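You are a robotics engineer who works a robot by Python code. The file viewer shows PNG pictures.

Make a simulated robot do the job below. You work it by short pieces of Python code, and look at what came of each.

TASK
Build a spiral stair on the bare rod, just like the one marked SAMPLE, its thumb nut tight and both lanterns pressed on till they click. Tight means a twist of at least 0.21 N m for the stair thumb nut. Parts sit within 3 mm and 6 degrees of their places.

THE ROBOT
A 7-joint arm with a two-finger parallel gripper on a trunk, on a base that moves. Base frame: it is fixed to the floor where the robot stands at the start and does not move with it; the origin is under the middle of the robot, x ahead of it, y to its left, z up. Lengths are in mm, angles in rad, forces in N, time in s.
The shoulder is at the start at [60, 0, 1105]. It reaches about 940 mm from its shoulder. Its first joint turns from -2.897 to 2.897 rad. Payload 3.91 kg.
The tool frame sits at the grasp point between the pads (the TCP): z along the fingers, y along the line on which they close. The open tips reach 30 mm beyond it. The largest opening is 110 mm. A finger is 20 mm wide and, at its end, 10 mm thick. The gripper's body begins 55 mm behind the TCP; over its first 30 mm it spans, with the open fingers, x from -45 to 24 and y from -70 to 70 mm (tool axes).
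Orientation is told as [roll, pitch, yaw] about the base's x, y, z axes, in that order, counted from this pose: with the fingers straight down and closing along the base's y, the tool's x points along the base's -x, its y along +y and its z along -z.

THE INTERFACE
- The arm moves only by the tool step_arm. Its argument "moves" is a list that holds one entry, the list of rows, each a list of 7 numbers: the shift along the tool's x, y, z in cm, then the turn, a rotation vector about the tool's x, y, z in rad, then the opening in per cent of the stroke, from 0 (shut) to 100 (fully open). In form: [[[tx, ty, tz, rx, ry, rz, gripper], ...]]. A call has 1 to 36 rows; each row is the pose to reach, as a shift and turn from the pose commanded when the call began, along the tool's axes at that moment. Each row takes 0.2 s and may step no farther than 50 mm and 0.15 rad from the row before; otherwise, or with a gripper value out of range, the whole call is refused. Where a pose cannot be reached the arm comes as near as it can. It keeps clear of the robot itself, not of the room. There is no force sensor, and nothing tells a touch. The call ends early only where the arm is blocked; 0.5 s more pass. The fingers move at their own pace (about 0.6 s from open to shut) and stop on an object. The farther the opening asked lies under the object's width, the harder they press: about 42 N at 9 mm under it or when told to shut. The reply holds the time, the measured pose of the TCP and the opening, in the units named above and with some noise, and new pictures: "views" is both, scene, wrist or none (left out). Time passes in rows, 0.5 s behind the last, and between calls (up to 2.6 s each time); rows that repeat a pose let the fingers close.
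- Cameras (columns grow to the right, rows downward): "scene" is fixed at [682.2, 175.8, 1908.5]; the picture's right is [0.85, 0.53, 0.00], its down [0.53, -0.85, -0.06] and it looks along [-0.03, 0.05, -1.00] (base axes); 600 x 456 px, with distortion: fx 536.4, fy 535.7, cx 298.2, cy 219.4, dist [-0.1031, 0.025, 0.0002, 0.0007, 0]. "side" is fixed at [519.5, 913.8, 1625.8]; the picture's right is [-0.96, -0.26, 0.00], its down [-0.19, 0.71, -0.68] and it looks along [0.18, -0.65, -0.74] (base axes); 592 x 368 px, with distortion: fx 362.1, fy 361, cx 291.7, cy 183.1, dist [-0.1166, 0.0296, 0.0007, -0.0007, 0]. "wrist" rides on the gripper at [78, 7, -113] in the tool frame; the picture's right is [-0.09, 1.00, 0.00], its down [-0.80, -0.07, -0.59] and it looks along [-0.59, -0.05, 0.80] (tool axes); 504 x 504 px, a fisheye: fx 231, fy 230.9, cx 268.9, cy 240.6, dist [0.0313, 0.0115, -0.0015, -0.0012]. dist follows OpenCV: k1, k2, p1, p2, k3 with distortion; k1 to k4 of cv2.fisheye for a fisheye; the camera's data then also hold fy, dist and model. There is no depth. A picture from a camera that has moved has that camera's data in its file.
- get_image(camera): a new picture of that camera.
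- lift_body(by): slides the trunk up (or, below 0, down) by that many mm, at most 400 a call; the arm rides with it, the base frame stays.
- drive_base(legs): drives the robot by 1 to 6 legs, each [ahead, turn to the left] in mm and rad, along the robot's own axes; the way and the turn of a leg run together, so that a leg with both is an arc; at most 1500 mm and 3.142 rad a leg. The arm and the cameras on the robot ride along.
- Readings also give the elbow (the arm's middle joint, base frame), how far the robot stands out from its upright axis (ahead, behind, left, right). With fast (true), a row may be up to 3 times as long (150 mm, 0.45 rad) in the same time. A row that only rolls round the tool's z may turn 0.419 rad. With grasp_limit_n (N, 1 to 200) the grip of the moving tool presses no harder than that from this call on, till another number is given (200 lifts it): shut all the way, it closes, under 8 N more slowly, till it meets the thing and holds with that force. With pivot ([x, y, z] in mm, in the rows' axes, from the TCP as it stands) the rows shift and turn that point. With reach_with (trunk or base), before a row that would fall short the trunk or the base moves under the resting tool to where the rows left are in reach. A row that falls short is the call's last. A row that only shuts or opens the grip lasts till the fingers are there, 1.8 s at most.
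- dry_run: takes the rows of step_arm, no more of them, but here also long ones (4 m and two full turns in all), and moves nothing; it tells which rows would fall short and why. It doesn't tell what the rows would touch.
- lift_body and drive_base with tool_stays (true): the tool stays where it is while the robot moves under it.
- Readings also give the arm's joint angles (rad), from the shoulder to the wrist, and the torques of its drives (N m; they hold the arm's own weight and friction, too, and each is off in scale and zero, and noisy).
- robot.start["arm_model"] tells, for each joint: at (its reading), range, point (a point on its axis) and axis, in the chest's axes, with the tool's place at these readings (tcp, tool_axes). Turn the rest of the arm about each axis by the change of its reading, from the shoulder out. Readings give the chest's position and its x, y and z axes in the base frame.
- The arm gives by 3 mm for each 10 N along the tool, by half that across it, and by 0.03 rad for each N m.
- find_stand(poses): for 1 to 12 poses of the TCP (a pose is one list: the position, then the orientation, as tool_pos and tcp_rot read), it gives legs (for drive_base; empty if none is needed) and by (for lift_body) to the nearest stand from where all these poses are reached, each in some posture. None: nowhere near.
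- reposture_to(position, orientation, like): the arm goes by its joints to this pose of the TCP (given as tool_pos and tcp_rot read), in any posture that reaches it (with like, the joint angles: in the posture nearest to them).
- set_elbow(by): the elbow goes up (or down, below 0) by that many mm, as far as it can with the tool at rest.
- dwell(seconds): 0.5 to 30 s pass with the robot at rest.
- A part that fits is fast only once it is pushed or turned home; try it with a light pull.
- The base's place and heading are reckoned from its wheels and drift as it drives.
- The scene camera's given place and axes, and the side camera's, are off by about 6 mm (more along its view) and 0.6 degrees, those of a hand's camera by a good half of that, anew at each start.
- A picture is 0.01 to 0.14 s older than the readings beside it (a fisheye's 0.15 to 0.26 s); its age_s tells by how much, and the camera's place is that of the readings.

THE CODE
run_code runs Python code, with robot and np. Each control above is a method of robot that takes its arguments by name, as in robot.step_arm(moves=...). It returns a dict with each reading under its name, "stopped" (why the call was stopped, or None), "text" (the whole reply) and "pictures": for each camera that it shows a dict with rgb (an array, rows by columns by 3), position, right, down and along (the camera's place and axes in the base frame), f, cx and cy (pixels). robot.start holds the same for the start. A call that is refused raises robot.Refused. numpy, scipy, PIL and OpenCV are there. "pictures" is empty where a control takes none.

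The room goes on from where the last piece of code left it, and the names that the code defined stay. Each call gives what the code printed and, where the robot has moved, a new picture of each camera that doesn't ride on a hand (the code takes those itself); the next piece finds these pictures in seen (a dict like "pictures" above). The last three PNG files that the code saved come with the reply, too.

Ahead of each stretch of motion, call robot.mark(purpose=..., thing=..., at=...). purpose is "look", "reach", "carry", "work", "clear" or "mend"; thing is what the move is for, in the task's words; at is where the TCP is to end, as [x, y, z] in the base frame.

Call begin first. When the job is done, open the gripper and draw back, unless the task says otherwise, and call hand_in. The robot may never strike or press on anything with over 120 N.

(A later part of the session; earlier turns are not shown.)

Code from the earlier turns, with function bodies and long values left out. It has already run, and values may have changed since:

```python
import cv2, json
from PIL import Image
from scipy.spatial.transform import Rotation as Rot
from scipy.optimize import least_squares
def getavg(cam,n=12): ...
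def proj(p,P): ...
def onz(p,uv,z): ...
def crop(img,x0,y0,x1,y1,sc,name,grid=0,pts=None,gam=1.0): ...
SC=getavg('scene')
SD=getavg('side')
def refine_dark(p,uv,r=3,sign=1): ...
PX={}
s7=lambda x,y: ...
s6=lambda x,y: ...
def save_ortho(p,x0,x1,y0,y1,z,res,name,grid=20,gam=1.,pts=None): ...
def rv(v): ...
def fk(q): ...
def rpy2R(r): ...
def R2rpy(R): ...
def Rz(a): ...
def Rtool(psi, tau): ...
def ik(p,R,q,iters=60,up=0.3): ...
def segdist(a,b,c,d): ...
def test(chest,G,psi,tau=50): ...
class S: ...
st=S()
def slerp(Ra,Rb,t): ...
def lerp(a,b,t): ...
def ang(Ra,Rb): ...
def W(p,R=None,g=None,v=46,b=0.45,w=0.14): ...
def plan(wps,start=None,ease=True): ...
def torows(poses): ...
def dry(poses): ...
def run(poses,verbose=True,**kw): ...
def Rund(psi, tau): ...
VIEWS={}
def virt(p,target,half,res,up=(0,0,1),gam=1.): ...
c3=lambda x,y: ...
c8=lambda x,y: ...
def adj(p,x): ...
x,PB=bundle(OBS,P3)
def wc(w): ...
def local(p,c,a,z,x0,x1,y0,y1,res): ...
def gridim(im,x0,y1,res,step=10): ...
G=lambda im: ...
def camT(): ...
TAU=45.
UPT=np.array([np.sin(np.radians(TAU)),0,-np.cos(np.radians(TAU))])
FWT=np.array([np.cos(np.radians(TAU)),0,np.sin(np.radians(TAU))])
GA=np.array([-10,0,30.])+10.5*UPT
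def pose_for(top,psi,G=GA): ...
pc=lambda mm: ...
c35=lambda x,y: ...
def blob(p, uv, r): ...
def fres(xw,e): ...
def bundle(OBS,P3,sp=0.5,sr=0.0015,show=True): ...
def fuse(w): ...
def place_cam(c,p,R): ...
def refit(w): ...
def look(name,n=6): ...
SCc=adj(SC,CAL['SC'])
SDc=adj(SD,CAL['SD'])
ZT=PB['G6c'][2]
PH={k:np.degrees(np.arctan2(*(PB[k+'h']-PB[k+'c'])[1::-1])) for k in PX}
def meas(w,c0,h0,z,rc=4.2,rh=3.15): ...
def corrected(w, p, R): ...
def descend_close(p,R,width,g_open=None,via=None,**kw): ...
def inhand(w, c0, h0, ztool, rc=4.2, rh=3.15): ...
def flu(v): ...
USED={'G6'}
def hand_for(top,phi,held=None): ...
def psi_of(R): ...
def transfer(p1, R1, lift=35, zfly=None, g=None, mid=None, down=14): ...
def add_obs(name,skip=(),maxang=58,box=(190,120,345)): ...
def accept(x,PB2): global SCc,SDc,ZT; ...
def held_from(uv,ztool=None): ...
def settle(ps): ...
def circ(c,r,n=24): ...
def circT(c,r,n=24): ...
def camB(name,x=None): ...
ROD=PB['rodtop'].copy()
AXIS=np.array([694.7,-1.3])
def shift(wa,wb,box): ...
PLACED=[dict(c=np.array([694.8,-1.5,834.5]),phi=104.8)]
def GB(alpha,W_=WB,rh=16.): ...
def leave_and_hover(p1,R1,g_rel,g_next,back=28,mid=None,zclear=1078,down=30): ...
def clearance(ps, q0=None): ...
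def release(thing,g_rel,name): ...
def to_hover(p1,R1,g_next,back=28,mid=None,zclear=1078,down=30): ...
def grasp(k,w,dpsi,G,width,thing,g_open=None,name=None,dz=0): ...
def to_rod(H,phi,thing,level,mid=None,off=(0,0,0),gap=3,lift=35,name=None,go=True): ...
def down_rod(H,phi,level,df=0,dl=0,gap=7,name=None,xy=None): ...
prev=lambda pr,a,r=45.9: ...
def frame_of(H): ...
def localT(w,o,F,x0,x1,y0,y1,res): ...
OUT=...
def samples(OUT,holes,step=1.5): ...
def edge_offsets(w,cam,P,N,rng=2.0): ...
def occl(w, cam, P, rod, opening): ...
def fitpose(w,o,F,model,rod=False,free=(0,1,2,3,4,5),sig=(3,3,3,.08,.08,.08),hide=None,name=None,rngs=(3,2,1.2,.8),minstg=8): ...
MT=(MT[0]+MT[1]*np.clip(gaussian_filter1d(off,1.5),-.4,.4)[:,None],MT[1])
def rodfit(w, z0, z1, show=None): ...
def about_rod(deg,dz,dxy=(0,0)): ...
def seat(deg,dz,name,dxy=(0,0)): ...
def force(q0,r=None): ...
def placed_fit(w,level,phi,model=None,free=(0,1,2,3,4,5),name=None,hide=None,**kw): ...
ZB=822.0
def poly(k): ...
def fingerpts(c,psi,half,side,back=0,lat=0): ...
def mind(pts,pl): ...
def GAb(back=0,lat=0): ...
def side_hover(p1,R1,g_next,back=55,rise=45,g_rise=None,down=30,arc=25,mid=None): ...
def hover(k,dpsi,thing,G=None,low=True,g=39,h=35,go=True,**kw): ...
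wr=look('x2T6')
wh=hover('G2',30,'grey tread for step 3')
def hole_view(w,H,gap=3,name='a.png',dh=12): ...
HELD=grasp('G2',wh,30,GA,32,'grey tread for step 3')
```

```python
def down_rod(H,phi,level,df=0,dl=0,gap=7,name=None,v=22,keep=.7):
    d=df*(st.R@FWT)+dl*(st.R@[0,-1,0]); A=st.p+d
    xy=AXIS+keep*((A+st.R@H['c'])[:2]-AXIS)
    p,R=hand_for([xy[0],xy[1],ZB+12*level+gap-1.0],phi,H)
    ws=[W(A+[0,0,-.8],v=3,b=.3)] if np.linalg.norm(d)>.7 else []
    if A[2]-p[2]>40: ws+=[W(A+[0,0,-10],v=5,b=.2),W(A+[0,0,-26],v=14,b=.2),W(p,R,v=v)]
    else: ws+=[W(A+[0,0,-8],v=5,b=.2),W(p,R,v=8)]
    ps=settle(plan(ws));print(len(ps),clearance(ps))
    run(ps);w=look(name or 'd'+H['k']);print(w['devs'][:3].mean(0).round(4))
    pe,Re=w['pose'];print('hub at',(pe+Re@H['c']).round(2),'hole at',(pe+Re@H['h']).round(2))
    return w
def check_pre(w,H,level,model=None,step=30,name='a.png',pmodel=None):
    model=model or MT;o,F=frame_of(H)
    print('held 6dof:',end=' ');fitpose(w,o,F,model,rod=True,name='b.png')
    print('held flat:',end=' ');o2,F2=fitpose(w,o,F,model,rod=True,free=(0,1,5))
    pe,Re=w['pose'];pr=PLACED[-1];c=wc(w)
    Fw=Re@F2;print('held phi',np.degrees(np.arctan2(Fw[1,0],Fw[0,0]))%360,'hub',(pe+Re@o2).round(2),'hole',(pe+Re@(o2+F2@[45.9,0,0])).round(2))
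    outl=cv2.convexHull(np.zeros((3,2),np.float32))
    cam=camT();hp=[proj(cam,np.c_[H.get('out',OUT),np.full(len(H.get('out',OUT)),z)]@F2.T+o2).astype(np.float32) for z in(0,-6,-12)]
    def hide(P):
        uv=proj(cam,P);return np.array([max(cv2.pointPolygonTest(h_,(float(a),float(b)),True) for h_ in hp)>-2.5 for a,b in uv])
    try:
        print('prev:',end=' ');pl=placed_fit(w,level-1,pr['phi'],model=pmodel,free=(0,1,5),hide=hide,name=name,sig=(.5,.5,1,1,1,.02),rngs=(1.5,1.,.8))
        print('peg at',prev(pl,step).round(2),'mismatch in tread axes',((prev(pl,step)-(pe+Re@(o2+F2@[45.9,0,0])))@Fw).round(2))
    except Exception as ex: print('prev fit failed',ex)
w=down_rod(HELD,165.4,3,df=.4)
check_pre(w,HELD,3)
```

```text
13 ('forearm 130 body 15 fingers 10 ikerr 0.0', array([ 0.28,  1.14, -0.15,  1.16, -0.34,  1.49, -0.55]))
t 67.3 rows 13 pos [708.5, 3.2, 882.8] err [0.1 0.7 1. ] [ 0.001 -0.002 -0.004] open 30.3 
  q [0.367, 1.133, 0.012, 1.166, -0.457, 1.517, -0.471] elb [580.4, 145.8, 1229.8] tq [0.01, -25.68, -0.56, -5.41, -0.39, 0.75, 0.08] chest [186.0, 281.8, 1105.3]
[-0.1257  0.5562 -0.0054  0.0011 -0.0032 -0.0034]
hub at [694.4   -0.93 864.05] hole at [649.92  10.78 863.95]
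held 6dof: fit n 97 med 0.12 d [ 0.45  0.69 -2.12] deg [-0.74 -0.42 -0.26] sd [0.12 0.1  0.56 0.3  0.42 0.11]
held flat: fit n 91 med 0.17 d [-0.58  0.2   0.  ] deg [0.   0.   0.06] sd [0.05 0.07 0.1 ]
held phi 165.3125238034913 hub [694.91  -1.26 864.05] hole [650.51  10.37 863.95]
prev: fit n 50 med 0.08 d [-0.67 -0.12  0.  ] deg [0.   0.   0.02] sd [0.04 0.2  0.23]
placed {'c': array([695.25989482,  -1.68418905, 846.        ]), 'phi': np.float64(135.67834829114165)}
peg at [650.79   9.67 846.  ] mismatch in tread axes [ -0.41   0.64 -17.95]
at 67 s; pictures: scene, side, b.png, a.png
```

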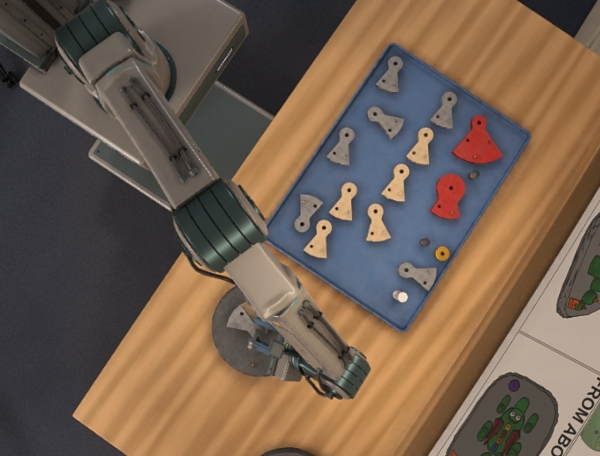

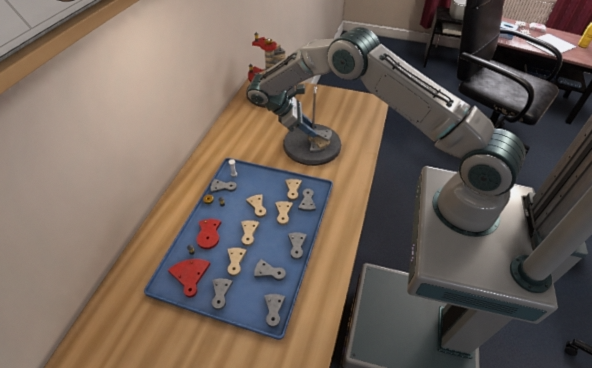

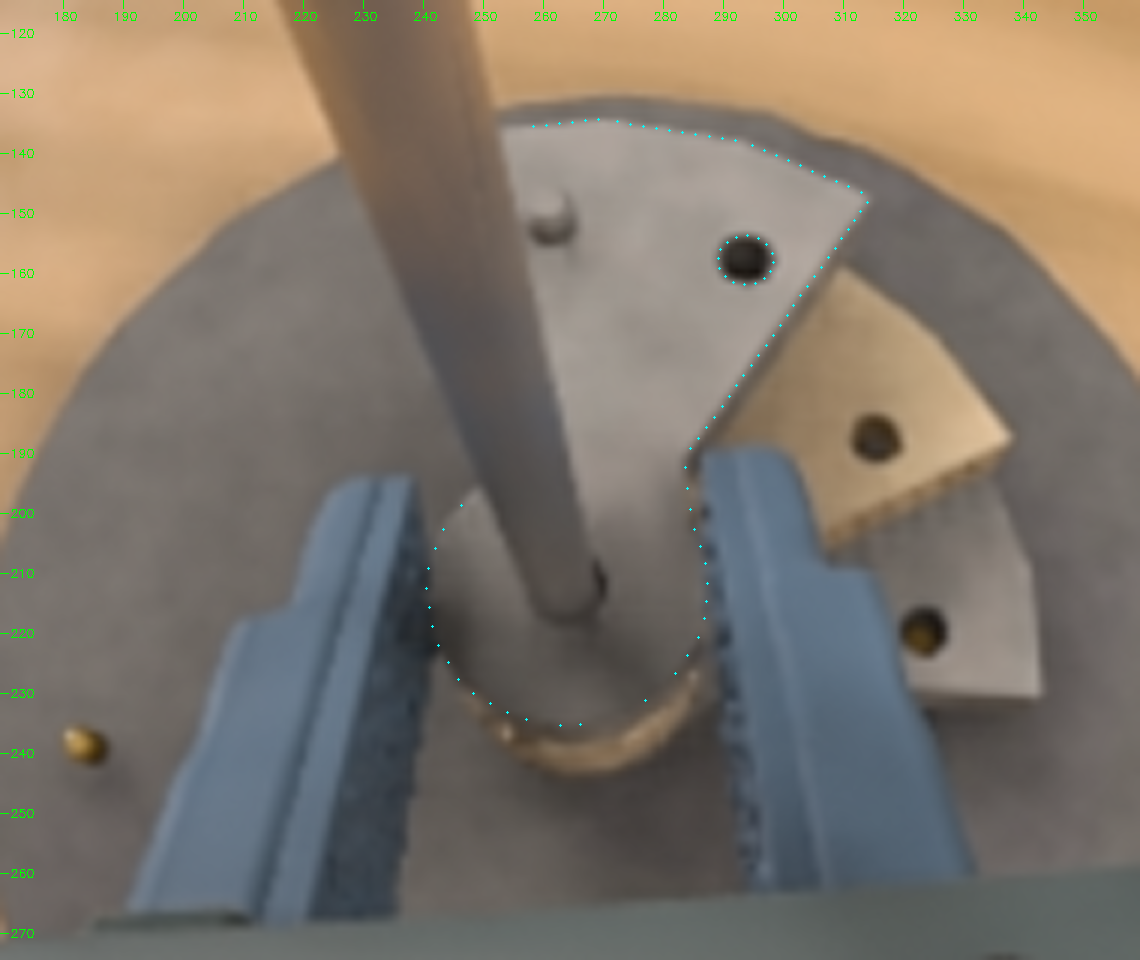

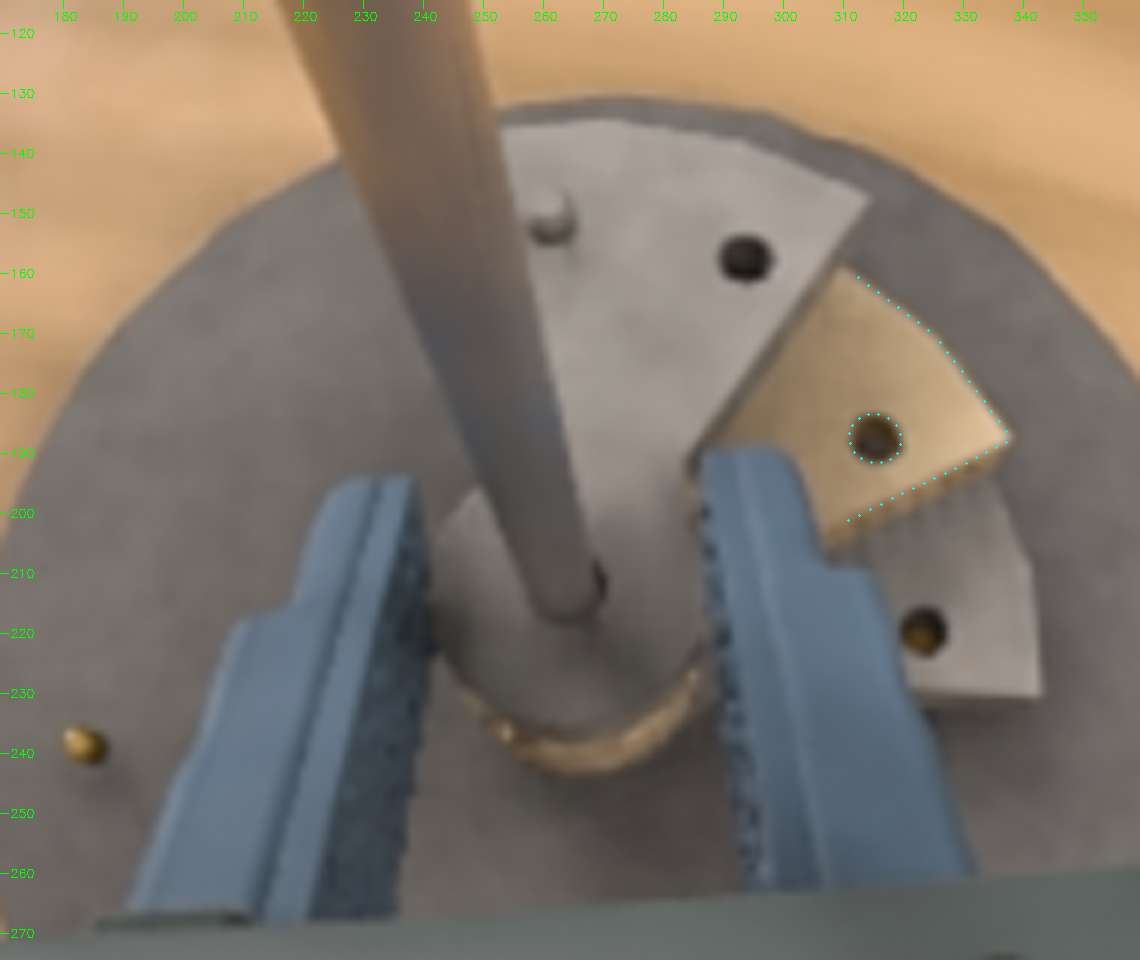

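```python
def seat_release(H,level,deg,thing,model=None,g_rel=42,extra=2.3,dxy=(0,0)):
    w=VIEWS['d'+H['k']];pe,Re=w['pose'];zt=ZB+12*level
    dz=zt-(st.p+st.R@H['c'])[2]-extra
    ws=seat(deg,dz,'s'+H['k'],dxy)
    pe,Re=ws['pose'];z=(pe+Re@H['c'])[2];f=force(np.array(w['rd']['joint torques']))
    o,F=frame_of(H);model=model or MT
    a=fitpose(w,o,F,model,rod=True);b=fitpose(ws,o,F,model,rod=True);dr=np.degrees(Rot.from_matrix(a[1].T@b[1]).as_rotvec())
    print('top z',round(z,2),'nominal',zt,'turn in grip',dr.round(2))
    if z-zt>1.6 or np.abs(dr[:2]).max()>1.5: 
        crop(ws['f32'],170,115,360,275,6,'a.png',10,H['uv'],gam=.8);print('NOT SEATED?');return False
    wr=release(thing,pc(g_rel),'x'+H['k']);phi=psi_of(st.R)+np.degrees(np.arctan2(*flu(H['h']-H['c'])[1::-1]))
    placed_fit(wr,level,phi,model=model,name='b.png');pl=placed_fit(wr,level,phi,model=model,free=(0,1,5));PLACED.append(pl);return True
ok=seat_release(HELD,3,.3,'grey tread for step 3')
```

```text
t 68.4 rows 5 pos [708.4, 3.7, 875.7] err [0.1 1.2 2.2] [ 0.001  0.    -0.001] open 30.3 
  q [0.367, 1.147, 0.01, 1.159, -0.463, 1.51, -0.475] elb [583.1, 145.9, 1228.3] tq [0.1, -24.69, -0.88, -5.42, -0.31, 0.44, 0.04] chest [185.9, 281.9, 1105.4]
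[-0.3261 -0.4276  2.6857  0.0013  0.0001 -0.0001]
force [-0.3  0.5  1.7]
fit n 97 med 0.12 d [ 0.45  0.69 -2.12] deg [-0.74 -0.42 -0.26] sd [0.12 0.1  0.56 0.3  0.42 0.11]
fit n 97 med 0.12 d [ 0.55  0.8  -2.8 ] deg [-0.61 -0.88 -0.35] sd [0.13 0.11 0.53 0.31 0.39 0.11]
top z 857.78 nominal 858.0 turn in grip [ 0.12 -0.46 -0.09]
t 70.0 rows 5 pos [708.6, 2.7, 888.4] err [0.3 0.2 0.9] [0.002 0.    0.001] open 42.1 
  q [0.365, 1.122, 0.009, 1.168, -0.461, 1.525, -0.483] elb [579.0, 148.0, 1233.6] tq [0.48, -26.25, -0.76, -5.56, -0.46, 0.85, 0.06] chest [186.0, 281.8, 1105.4]
fit n 99 med 0.12 d [1.19 0.82 0.85] deg [-2.7   0.92  0.64] sd [0.09 0.09 0.43 0.31 0.32 0.1 ]
placed {'c': array([693.34466847,  -1.80388406, 858.85069212]), 'phi': np.float64(166.31543537173343)}
fit n 92 med 0.14 d [1.2  0.89 0.  ] deg [0.   0.   0.64] sd [0.04 0.05 0.08]
placed {'c': array([693.31959277,  -1.86704075, 858.        ]), 'phi': np.float64(166.3432508067986)}
at 70 s; pictures: scene, side, b.png
```

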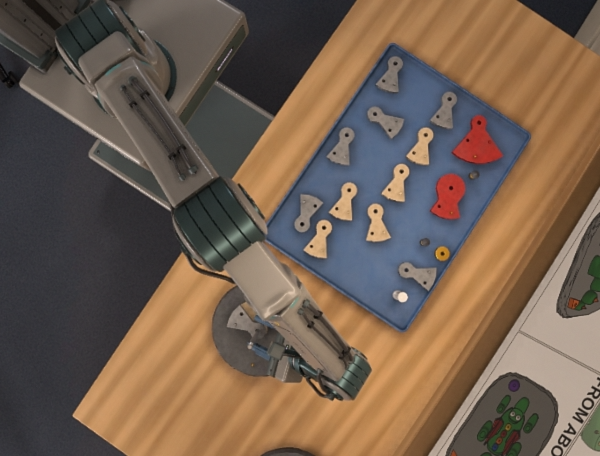

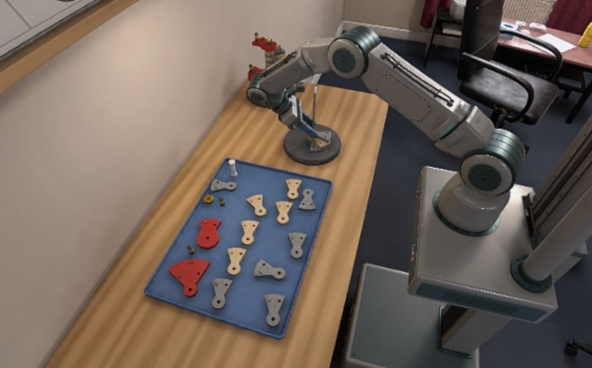

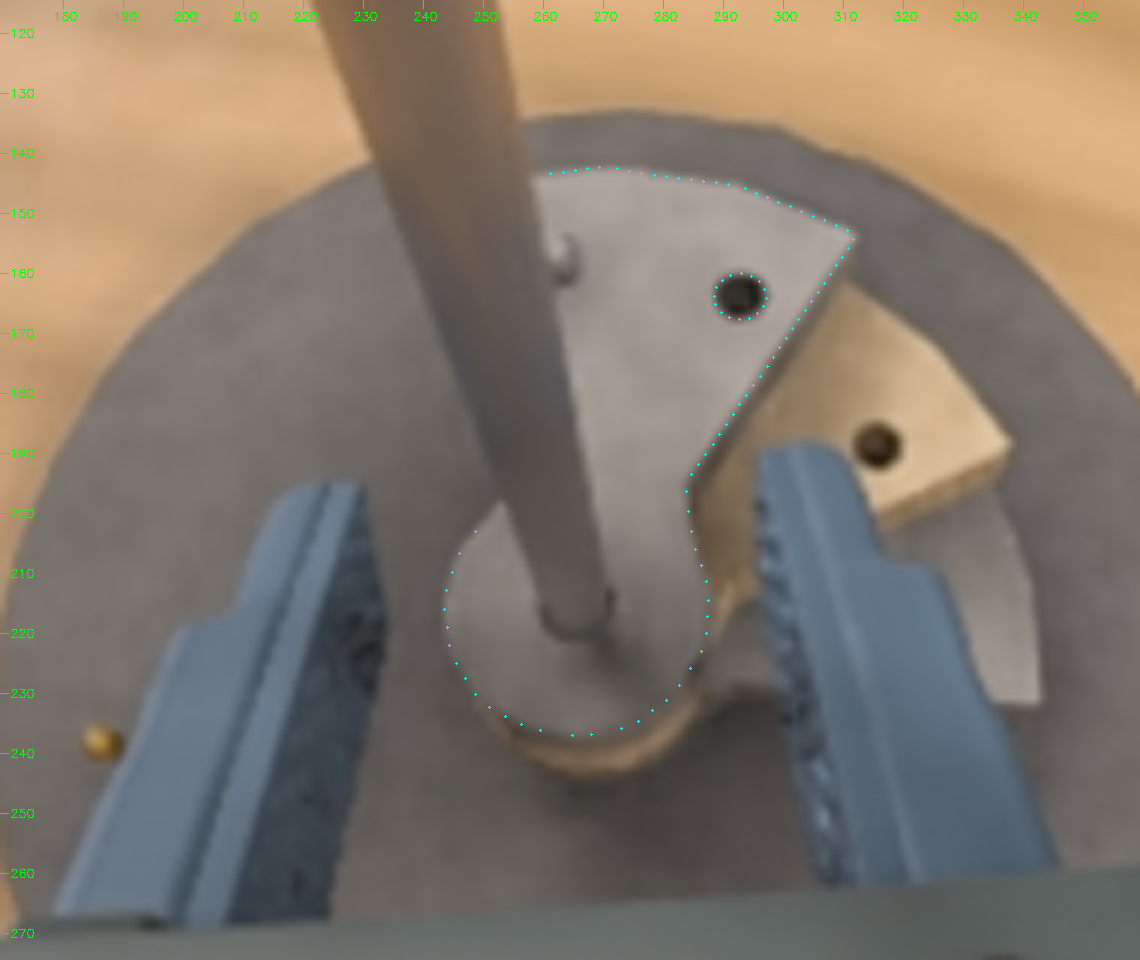

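```python
def fitpose(w,o,F,model,rod=False,free=(0,1,2,3,4,5),sig=(3,3,3,.08,.08,.08),hide=None,name=None,rngs=(3,2,1.2,.8),minstg=8,quiet=False):
    cam=camT();P0,N0=model;x=np.zeros(7);pe,Re=w['pose'];rd=(Re.T@(np.array([*AXIS,ROD[2]])-pe),Re.T@[0,0,1.]) if rod else None
    tf=lambda x:(o+F@x[:3],F@rv(x[3:6]))
    free=list(free)+[6];sig=np.r_[sig,.3]
    for rng in rngs:
        oo,FF=tf(x);P=(P0+N0*x[6])@FF.T+oo;N=N0@FF.T
        off,stg=edge_offsets(w,cam,P,N,rng);ok=(stg>minstg)&~occl(w,cam,P,rd,w['rd']['opening']+2.6)
        if hide is not None: ok&=~hide(P)
        U=proj(cam,(P+N*off[:,None])[ok]);T_=np.cross(FF[:,2],N[ok]);tn=proj(cam,P[ok]+T_*.2)-proj(cam,P[ok]);nn=np.stack([tn[:,1],-tn[:,0]],1);nn/=np.linalg.norm(nn,axis=1)[:,None]
        def res(y):
            z=x.copy();z[free]=y;oo,FF=tf(z);return np.r_[((proj(cam,(P0+N0*z[6])[ok]@FF.T+oo)-U)*nn).sum(1)/.2,y/sig[free]]
        s=least_squares(res,x[free],loss='cauchy',f_scale=1.5);x[free]=s.x
    e=s.fun[:ok.sum()]*.2;oo,FF=tf(x);sd_=np.sqrt(np.diag(np.linalg.pinv(s.jac.T@s.jac)))
    if not quiet: print('fit n',ok.sum(),'med',np.median(np.abs(e)).round(2),'d',x[:3].round(2),'deg',np.degrees(x[3:6]).round(2),'dil',x[6].round(2),'sd',(sd_*np.array([1,1,1,57,57,57,1])[free]).round(2))
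    if name: crop(w['f32'],170,115,360,275,6,name,10,proj(cam,P0[ok]@FF.T+oo),gam=.8)
    return oo,FF
o,F=frame_of(HELD)
for n in('gG2','rG2','dG2','sG2'): fitpose(VIEWS[n],o,F,MT,rod=n[0] in 'ds')
wr=VIEWS['xG2'];placed_fit(wr,3,165.7)
print(wr['devs'].round(4))
for n in('dG2','sG2','xG2'):
    w_=VIEWS[n];c=wc(w_);print(n,w_['pose'][0].round(2))
    for lv,ph in((2,135.66),(1,105.1)):
        P=prev(dict(c=np.array([*AXIS,ZB+12*lv]),phi=ph),0);uv=refine_dark(w_,proj(c,P)[0],6);uv,e=blob(w_,uv,4.2);print('  ',lv,(onz(c,uv,P[2])[0]-P).round(2))
    print('  rod',rodfit(w_,890,980)[:2])
Image.fromarray(np.hstack([crop(VIEWS[n]['f32'],235,185,305,255,7,None,10,gam=.6) for n in('dG2','sG2','xG2')])).save('a.png')
```

```text
fit n 151 med 0.17 d [ 0.14  0.17 -1.11] deg [-0.2  -1.11  0.  ] dil -0.05 sd [0.1  0.09 0.45 0.26 0.31 0.07 0.03]
fit n 138 med 0.13 d [ 0.18  0.65 -2.84] deg [-1.34 -2.91 -0.5 ] dil -0.05 sd [0.09 0.09 0.43 0.37 0.34 0.08 0.03]
fit n 97 med 0.12 d [ 0.44  0.69 -2.12] deg [-0.74 -0.44 -0.28] dil -0.01 sd [0.13 0.12 0.59 0.31 0.43 0.11 0.04]
fit n 97 med 0.12 d [ 0.51  0.75 -2.64] deg [-0.56 -0.81 -0.33] dil -0.02 sd [0.14 0.13 0.58 0.32 0.4  0.12 0.04]
fit n 99 med 0.1 d [1.32 0.94 0.34] deg [-2.84  0.72  0.61] dil 0.06 sd [0.11 0.11 0.51 0.32 0.34 0.1  0.03]
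placed {'c': array([693.19400678,  -1.88344205, 858.3435884 ]), 'phi': np.float64(166.29416655426766)}
[[-0.4257 -0.4115  1.5575  0.0028  0.0009  0.0011]
 [ 0.2553  0.1534  0.9457  0.0021  0.0002  0.0007]
 [-0.1932 -0.4388  1.8172  0.0011  0.0007  0.0005]
 [ 0.      0.      0.      0.      0.      0.    ]]
dG2 [708.3    2.87 881.84]
   2 [ 0.59 -0.15  0.  ]
   1 [ 0.18 -0.61  0.  ]
  rod (array([694.76057159,  -1.40622902]), np.float64(3.9299528104736))
sG2 [708.12   2.29 875.54]
   2 [-0.09 -0.24  0.  ]
   1 [-0.23 -0.26  0.  ]
  rod (array([694.61654879,  -1.15043407]), np.float64(3.9155031289859363))
xG2 [708.26   2.39 888.52]
   2 [-1.73 -0.17  0.  ]
   1 [-1.57  5.39  0.  ]
  rod (array([694.46338672,  -0.87493253]), np.float64(3.8989475021743734))
at 70 s; pictures: a.png
```

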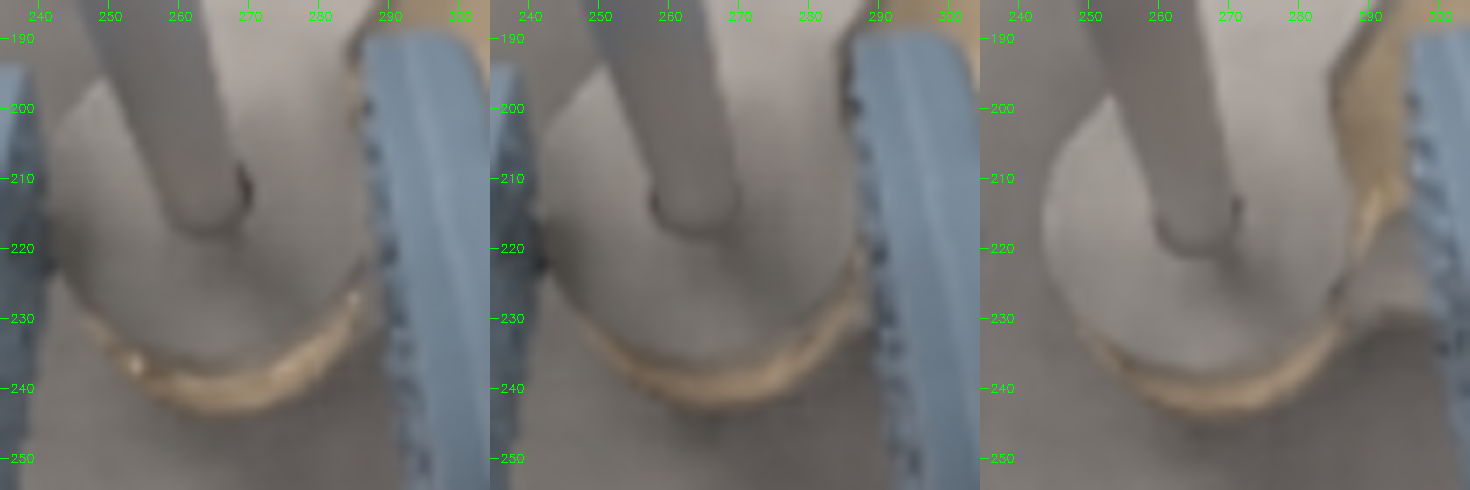

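```python
def release(thing,g_rel,name):
    p=st.p+[0,0,14]
    robot.mark(purpose='clear',thing=thing,at=[float(v) for v in p])
    ps=[(st.p,st.R,g_rel)]*2; ps+=settle(plan([W(p,v=14)],start=ps[-1])); run(ps); return look(name)
def to_rod(H,phi,thing,level,mid=None,off=(0,0,0),gap=3,lift=35,name=None,go=True):
    p,R=hand_for(np.array([*AXIS,ROD[2]+12+gap-.3])+off,phi,H)
    ps=settle(transfer(p,R,lift=lift,mid=mid,down=24));d=dry(ps);print(len(ps),d,clearance(ps))
    if not go or not d.startswith('every row'): return ps
    robot.mark(purpose='carry',thing=thing,at=[float(v) for v in hand_for([*AXIS,ZB+12*level],phi,H)[0]])
    run(ps);w=look(name or 'r'+H['k']);print(w['devs'][:3].mean(0).round(4))
    pe,Re=w['pose'];print('hub at',(pe+Re@H['c']).round(2))
    try: print('peg hole shift',(blob(w,H['uv'][1],4.2)[0]-H['uv'][1]).round(2))
    except Exception: pass
    hole_view(w,H,(pe+Re@H['c'])[2]-12-ROD[2]);return w
PLACED[-1]=dict(c=np.array([*AXIS,858.]),phi=166.0)
wh=hover('T2',25,'tan tread for step 4');add_obs('hT2')
HELD=grasp('T2',wh,25,GA,32,'tan tread for step 4')
crop(HELD['view']['f32'],190,120,340,275,5,'b.png',10,HELD['uv'],gam=.8)
w=to_rod(HELD,195.6,'tan tread for step 4',4)
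```

```text
17 every row is in reach ('forearm 146 body 40 fingers 22 ikerr 0.0', array([-0.57,  0.95,  0.01,  1.64, -0.99,  1.  , -0.66]))
t 73.6 rows 17 pos [765.8, 436.2, 869.1] err [ 0.2 -0.6 -1. ] [-0.002  0.001 -0.001] open 40.3 
  q [-0.403, 0.97, 0.241, 1.642, -1.159, 1.126, -0.576] elb [551.7, 415.8, 1291.7] tq [0.22, -24.27, 0.72, -4.26, -0.49, 0.65, 0.15] chest [186.8, 283.6, 1104.9]
seen [779.98 433.8  817.37] 60.92 -99.29
t 75.4 rows 6 pos [775.4, 449.9, 835.4] err [-0.4  2.2  1. ] [-0.001  0.002  0.002] open 21.3 
  q [-0.421, 1.098, 0.236, 1.473, -1.077, 1.197, -0.56] elb [572.2, 428.9, 1244.9] tq [0.4, -25.44, 0.82, -4.64, -0.49, 0.72, 0.05] chest [186.6, 283.5, 1104.9]
plane from scale 54.56 from arm -17.57
expected [ 15.41   0.38 -17.57] [ 70.59 -25.42 -17.66] held [-2.86  3.95 18.49] [ 59.53 -22.59  18.49] corner z 1.283551205188246
16 every row is in reach ('forearm 200 body 51 fingers 5 ikerr 0.0', array([ 0.21,  0.76, -0.16,  1.46, -0.55,  1.4 , -0.81]))
t 79.1 rows 16 pos [688.2, 5.8, 1042.5] err [-1.8  5.8 12.2] [-0.014 -0.004 -0.005] open 19.9 
  q [0.307, 0.74, -0.002, 1.463, -0.648, 1.461, -0.74] elb [513.3, 191.9, 1361.2] tq [4.51, -11.14, -2.51, -3.45, -0.48, -2.55, -0.18] chest [183.4, 285.8, 1104.8]
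[-0.4398  3.9393 10.4601 -0.013  -0.0036 -0.0039]
hub at [ 694.25    2.02 1057.  ]
peg hole shift [0.42 1.38]
at 79 s; pictures: scene, side, b.png, a.png
```

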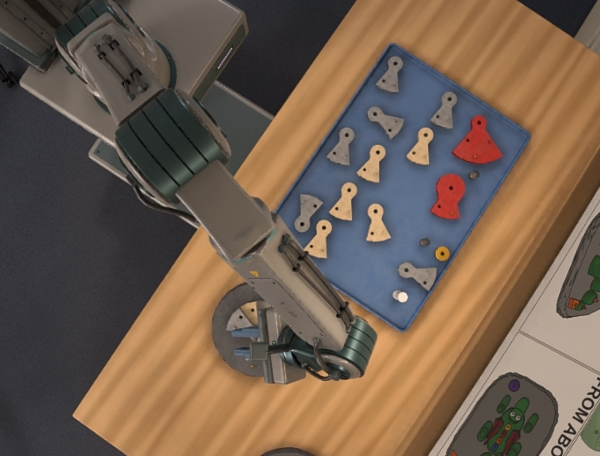

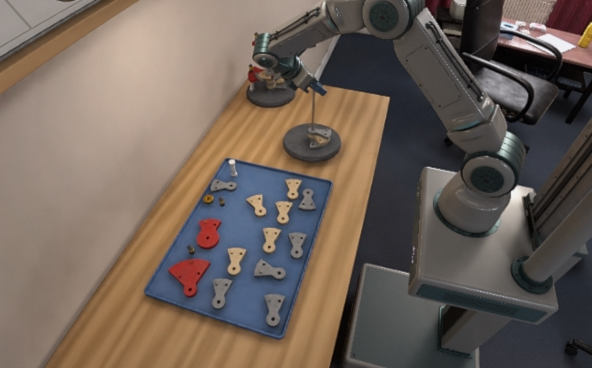

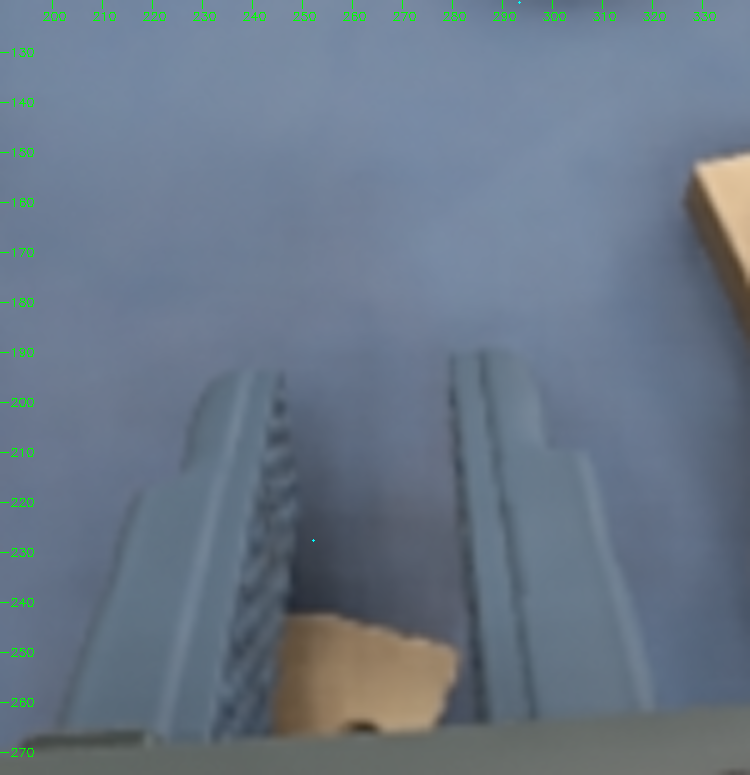

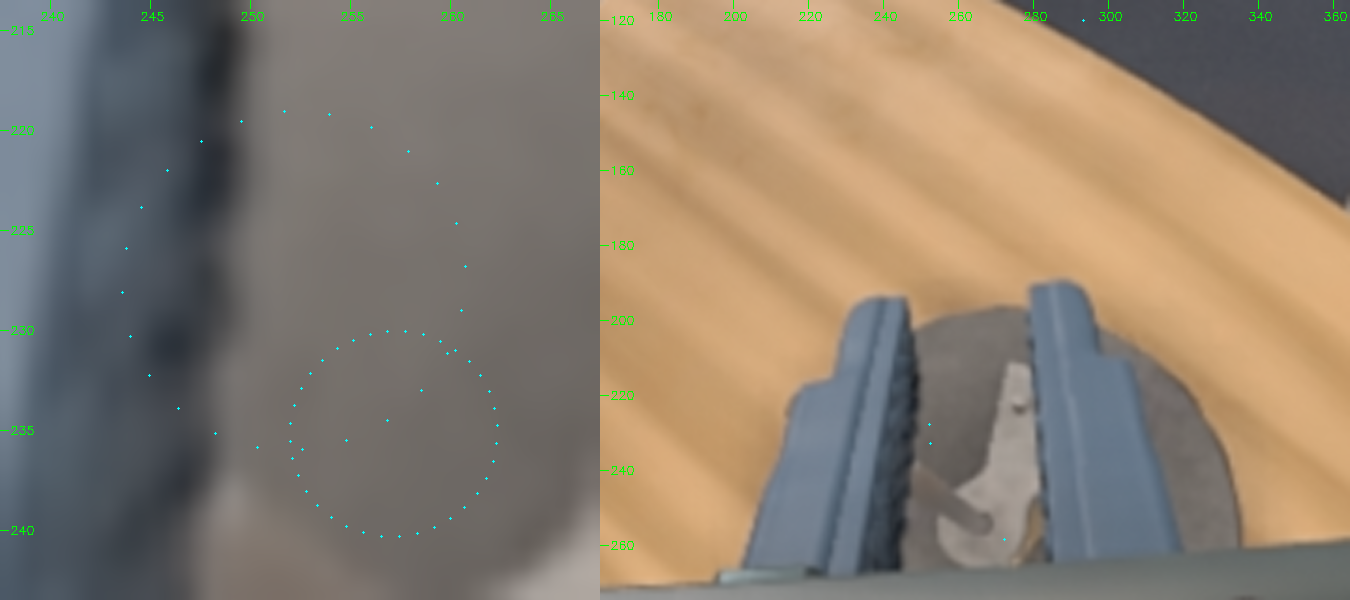

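```python
wh=VIEWS['hT2']
a=crop(wh['f32'],120,60,420,280,3,'a.png',20,proj(wc(wh),[PB['T2c'],PB['T2h']]))
S2=getavg('scene',6);D2=getavg('side',6)
a=crop(D2['f32'],275,70,355,175,7,None,10,proj(SDc,np.r_[[ROD],circ([*AXIS,ZB],96,36)]),gam=.7);b=crop(SD['f32'],275,70,355,175,7,None,10,proj(SDc,np.r_[[ROD],circ([*AXIS,ZB],96,36)]),gam=.7)
Image.fromarray(np.hstack([a,b])).save('b.png')
a=crop(S2['f32'],200,265,335,390,5,None,10,proj(SCc,np.r_[[ROD],circ([*AXIS,ZB],96,36)]),gam=.7);b=crop(SC['f32'],200,265,335,390,5,None,10,proj(SCc,np.r_[[ROD],circ([*AXIS,ZB],96,36)]),gam=.7)
Image.fromarray(np.hstack([a,b])).save('c.png')
print(force(np.array([-.1,-22.5,-.7,-6.3,-.6,.7,.07])))
```

```text
[-1.24043385 11.24460454 21.69154874]
at 79 s; pictures: a.png, b.png, c.png
```

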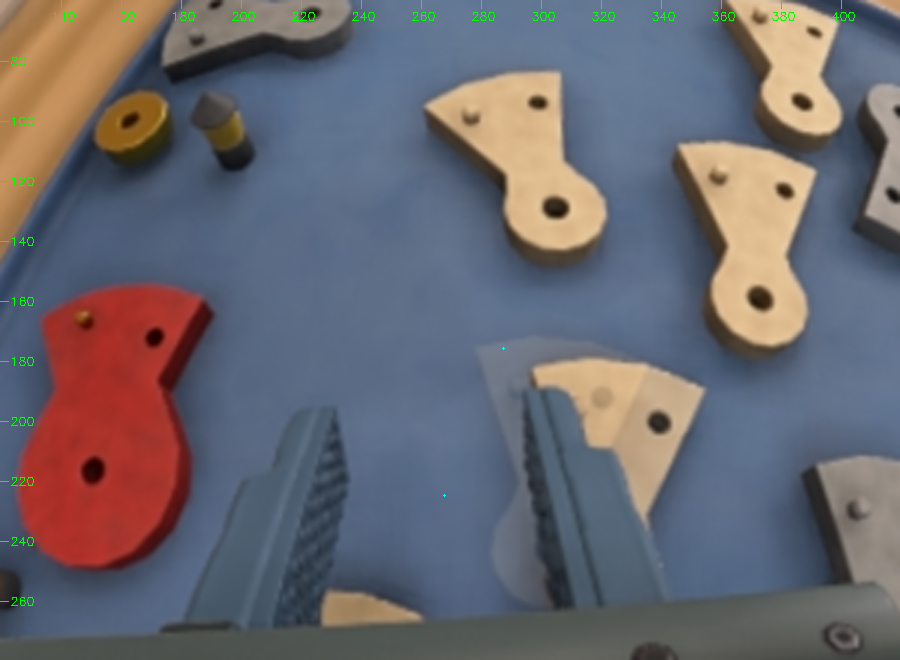

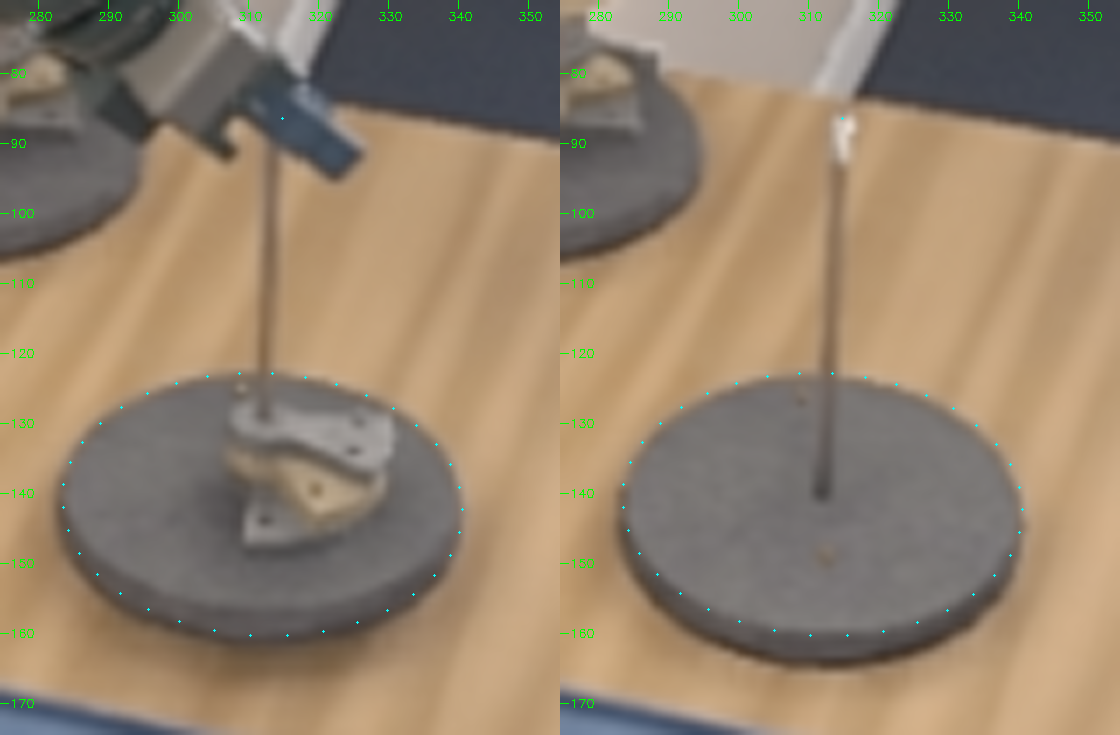

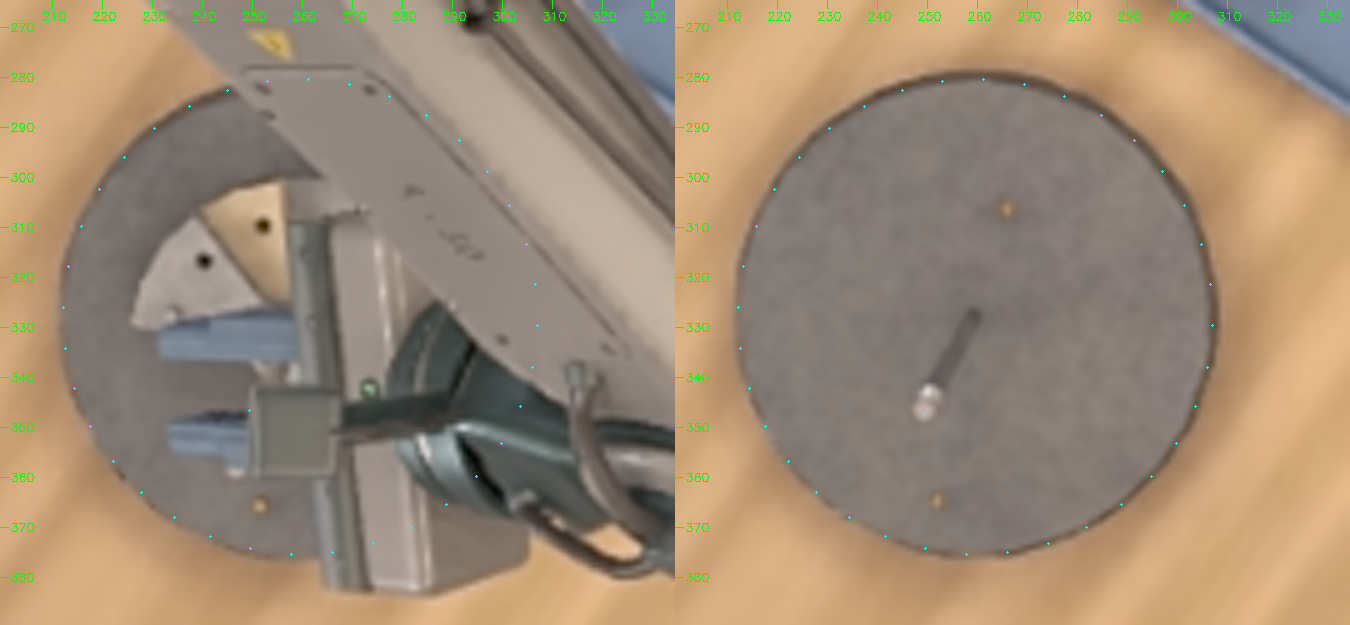

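```python
A=st.p+[-9,22,4];B=A+[0,6,45]
robot.mark(purpose='mend',thing='bare rod and its base, tipped by the finger',at=[float(v) for v in B])
run(settle(plan([W(A,v=2.5,b=2),W(A+[0,3,12],v=4,b=2),W(B,None,pc(39),v=16)])))
wm=look('m2');S2=getavg('scene',6);D2=getavg('side',6)
crop(wm['f32'],165,130,375,280,5,'a.png',20,proj(wc(wm),np.r_[[ROD,[*AXIS,858]],circ([*AXIS,ZB],96,36)]),gam=.8)
a=crop(D2['f32'],275,70,355,175,7,None,10,proj(SDc,np.r_[[ROD],circ([*AXIS,ZB],96,36)]),gam=.7)
b=crop(S2['f32'],200,265,335,390,5.88,None,10,proj(SCc,np.r_[[ROD],circ([*AXIS,ZB],96,36)]),gam=.7)
Image.fromarray(np.hstack([a,b[:735]])).save('b.png')
```

```text
t 82.8 rows 17 pos [680.1, 29.1, 1079.9] err [-0.9  1.1  0.6] [ 0.004  0.    -0.002] open 39.2 
  q [0.279, 0.646, 0.009, 1.508, -0.623, 1.522, -0.756] elb [492.0, 207.6, 1383.7] tq [-0.13, -21.13, -0.82, -6.38, -0.7, 0.7, 0.06] chest [186.2, 282.8, 1105.3]
at 83 s; pictures: scene, side, a.png, b.png
```

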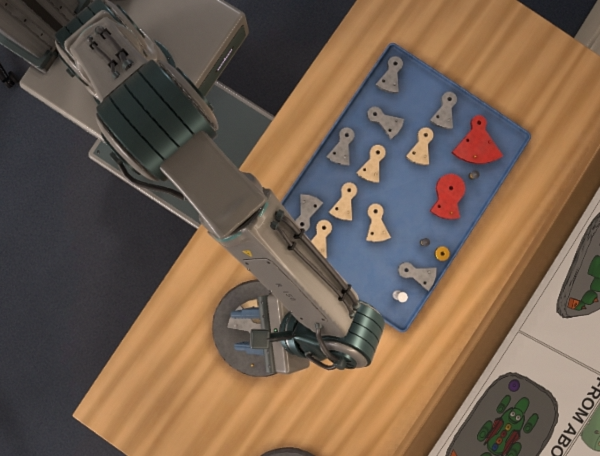

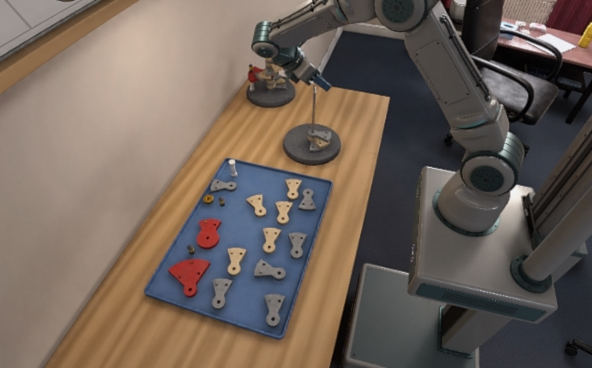

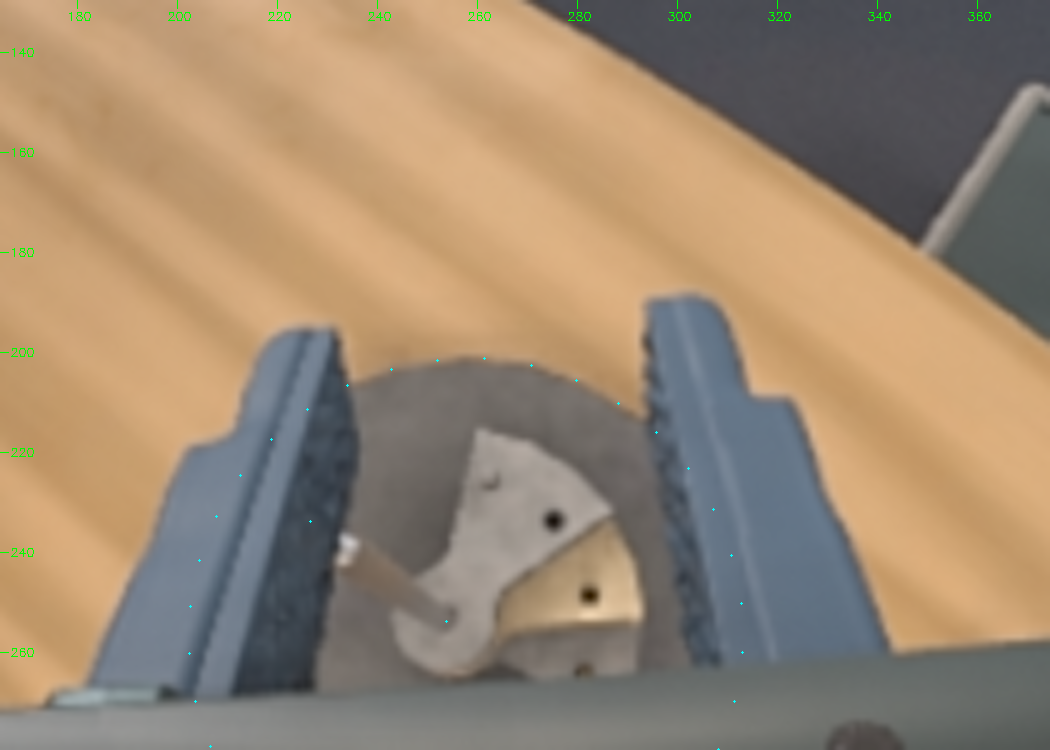

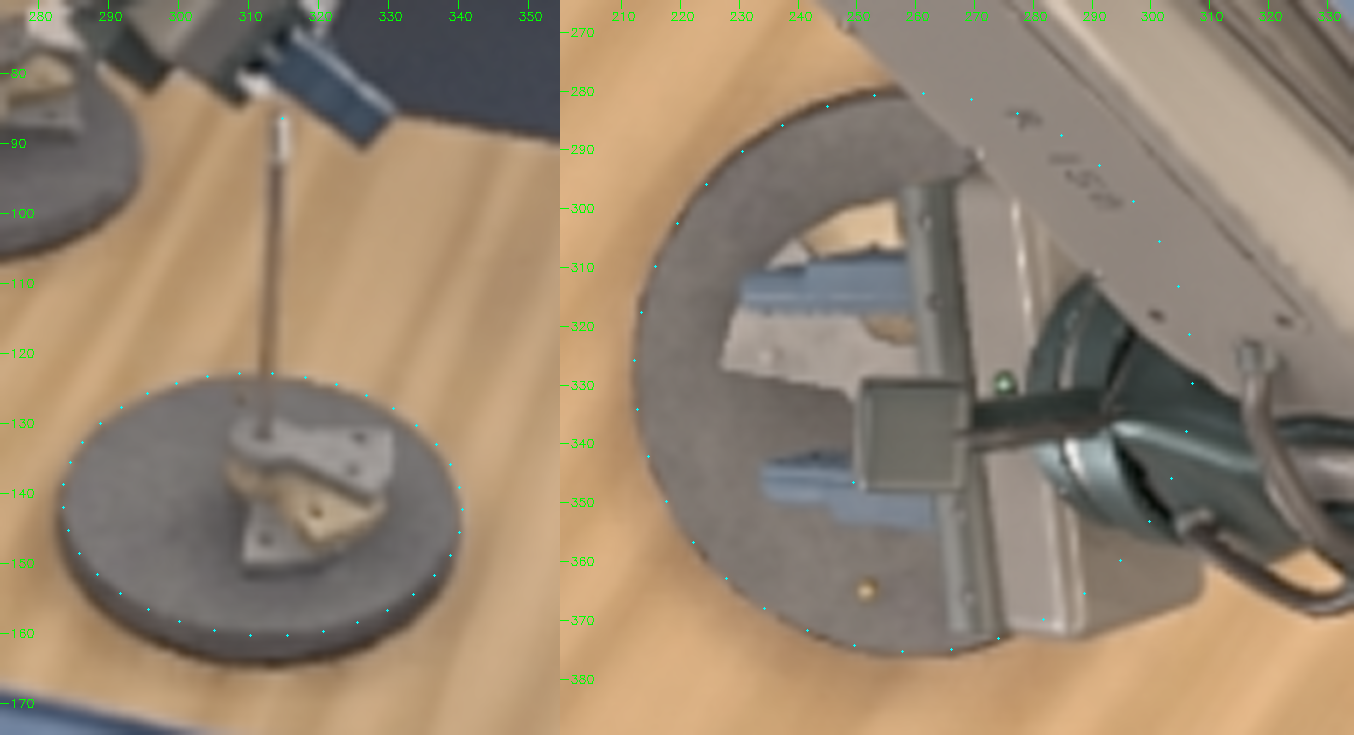

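```python
print('base',shift(SC,S2,(246,358,258,371)),shift(SC,S2,(206,305,222,350)),shift(SC,S2,(228,362,272,381)))
print('side',shift(SD,D2,(279,135,300,165)),shift(SD,D2,(310,95,318,118)),shift(SD,D2,(325,152,345,168)))
def scene_parts(S,keys,guess={}):
    out={}
    for k in keys:
        g=guess.get(k,np.zeros(3));P=[]
        for s_,r_ in(('c',4),('h',3)):
            uv=proj(SCc,PB[k+s_]+g)[0];uv=refine_dark(S,uv,r_);uv=refine_dark(S,uv,r_);P.append(onz(SCc,uv,ZT)[0])
        out[k]=(P[0],P[1],np.linalg.norm(P[1]-P[0]),np.degrees(np.arctan2(*(P[1]-P[0])[1::-1])))
    return out
USED.discard('T2')
g0=onz(SCc,(377,152),ZT)[0]-PB['T2c']
for k,v in scene_parts(S2,[k for k in PX if k not in USED],{'T2':g0}).items(): print(k,v[0].round(1),(v[0]-PB[k+'c']).round(1),round(v[2],1),round(v[3]-PH[k],1))
crop(S2['f32'],250,30,540,340,4,'a.png')
c=wc(wm);P=np.array([*AXIS,858.])
for lv,uv in((3,(275.3,233.8)),(2,(282.4,248.6))):
    X=onz(c,refine_dark(wm,uv,4),ZB+12*lv)[0];print(lv,X,np.linalg.norm(X[:2]-AXIS),np.degrees(np.arctan2(X[1]-AXIS[1],X[0]-AXIS[0])))
```

```text
base (array([-0.23,  0.47]), 0.723) (array([ 0.58, -0.05]), 0.978) (array([-0.19,  0.33]), 0.948)
side (array([-0.25, -0.04]), 0.995) (array([-0.31,  0.61]), 0.975) (array([-0.32, -0.21]), 0.994)
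G1 [641.8 613.8 817.4] [-0.1  0.   0. ] 45.8 0.4
G3 [777.7 609.4 817.4] [0.2 0.2 0. ] 46.0 -0.2
G4 [661.9 497.6 817.4] [0.  0.1 0. ] 45.8 0.1
G5 [635.5 428.5 817.4] [ 0.2 -0.  -0. ] 46.0 -0.0
G7 [655.1 222.9 817.4] [-0.2  0.1 -0. ] 46.0 0.1
G8 [885.3 256.1 817.4] [0.3 0.1 0.1] 45.8 0.3
T1 [774.4 516.5 817.4] [0.  0.1 0. ] 46.0 0.3
T2 [709.  432.  817.4] [-62.1   8.2   0. ] 45.8 -3.7
T3 [699.8 333.4 817.4] [-0.3  0.1 -0. ] 46.1 0.2
T4 [768.6 325.2 817.4] [0.1 0.3 0. ] 46.0 0.1
T5 [696.8 240.4 817.4] [-0.  0.  0.] 51.4 -0.9
L [856.1 599.6 817.4] [0.1 0.1 0. ] 45.5 0.2
R [876.1 449.3 817.4] [0.2 0.1 0. ] 45.7 0.4
3 [650.37175347   8.47886426 858.        ] 45.3940483624062 167.55972978040649
2 [661.7814653   29.64520393 846.        ] 45.18003511552056 136.76982377625822
at 83 s; pictures: a.png
```

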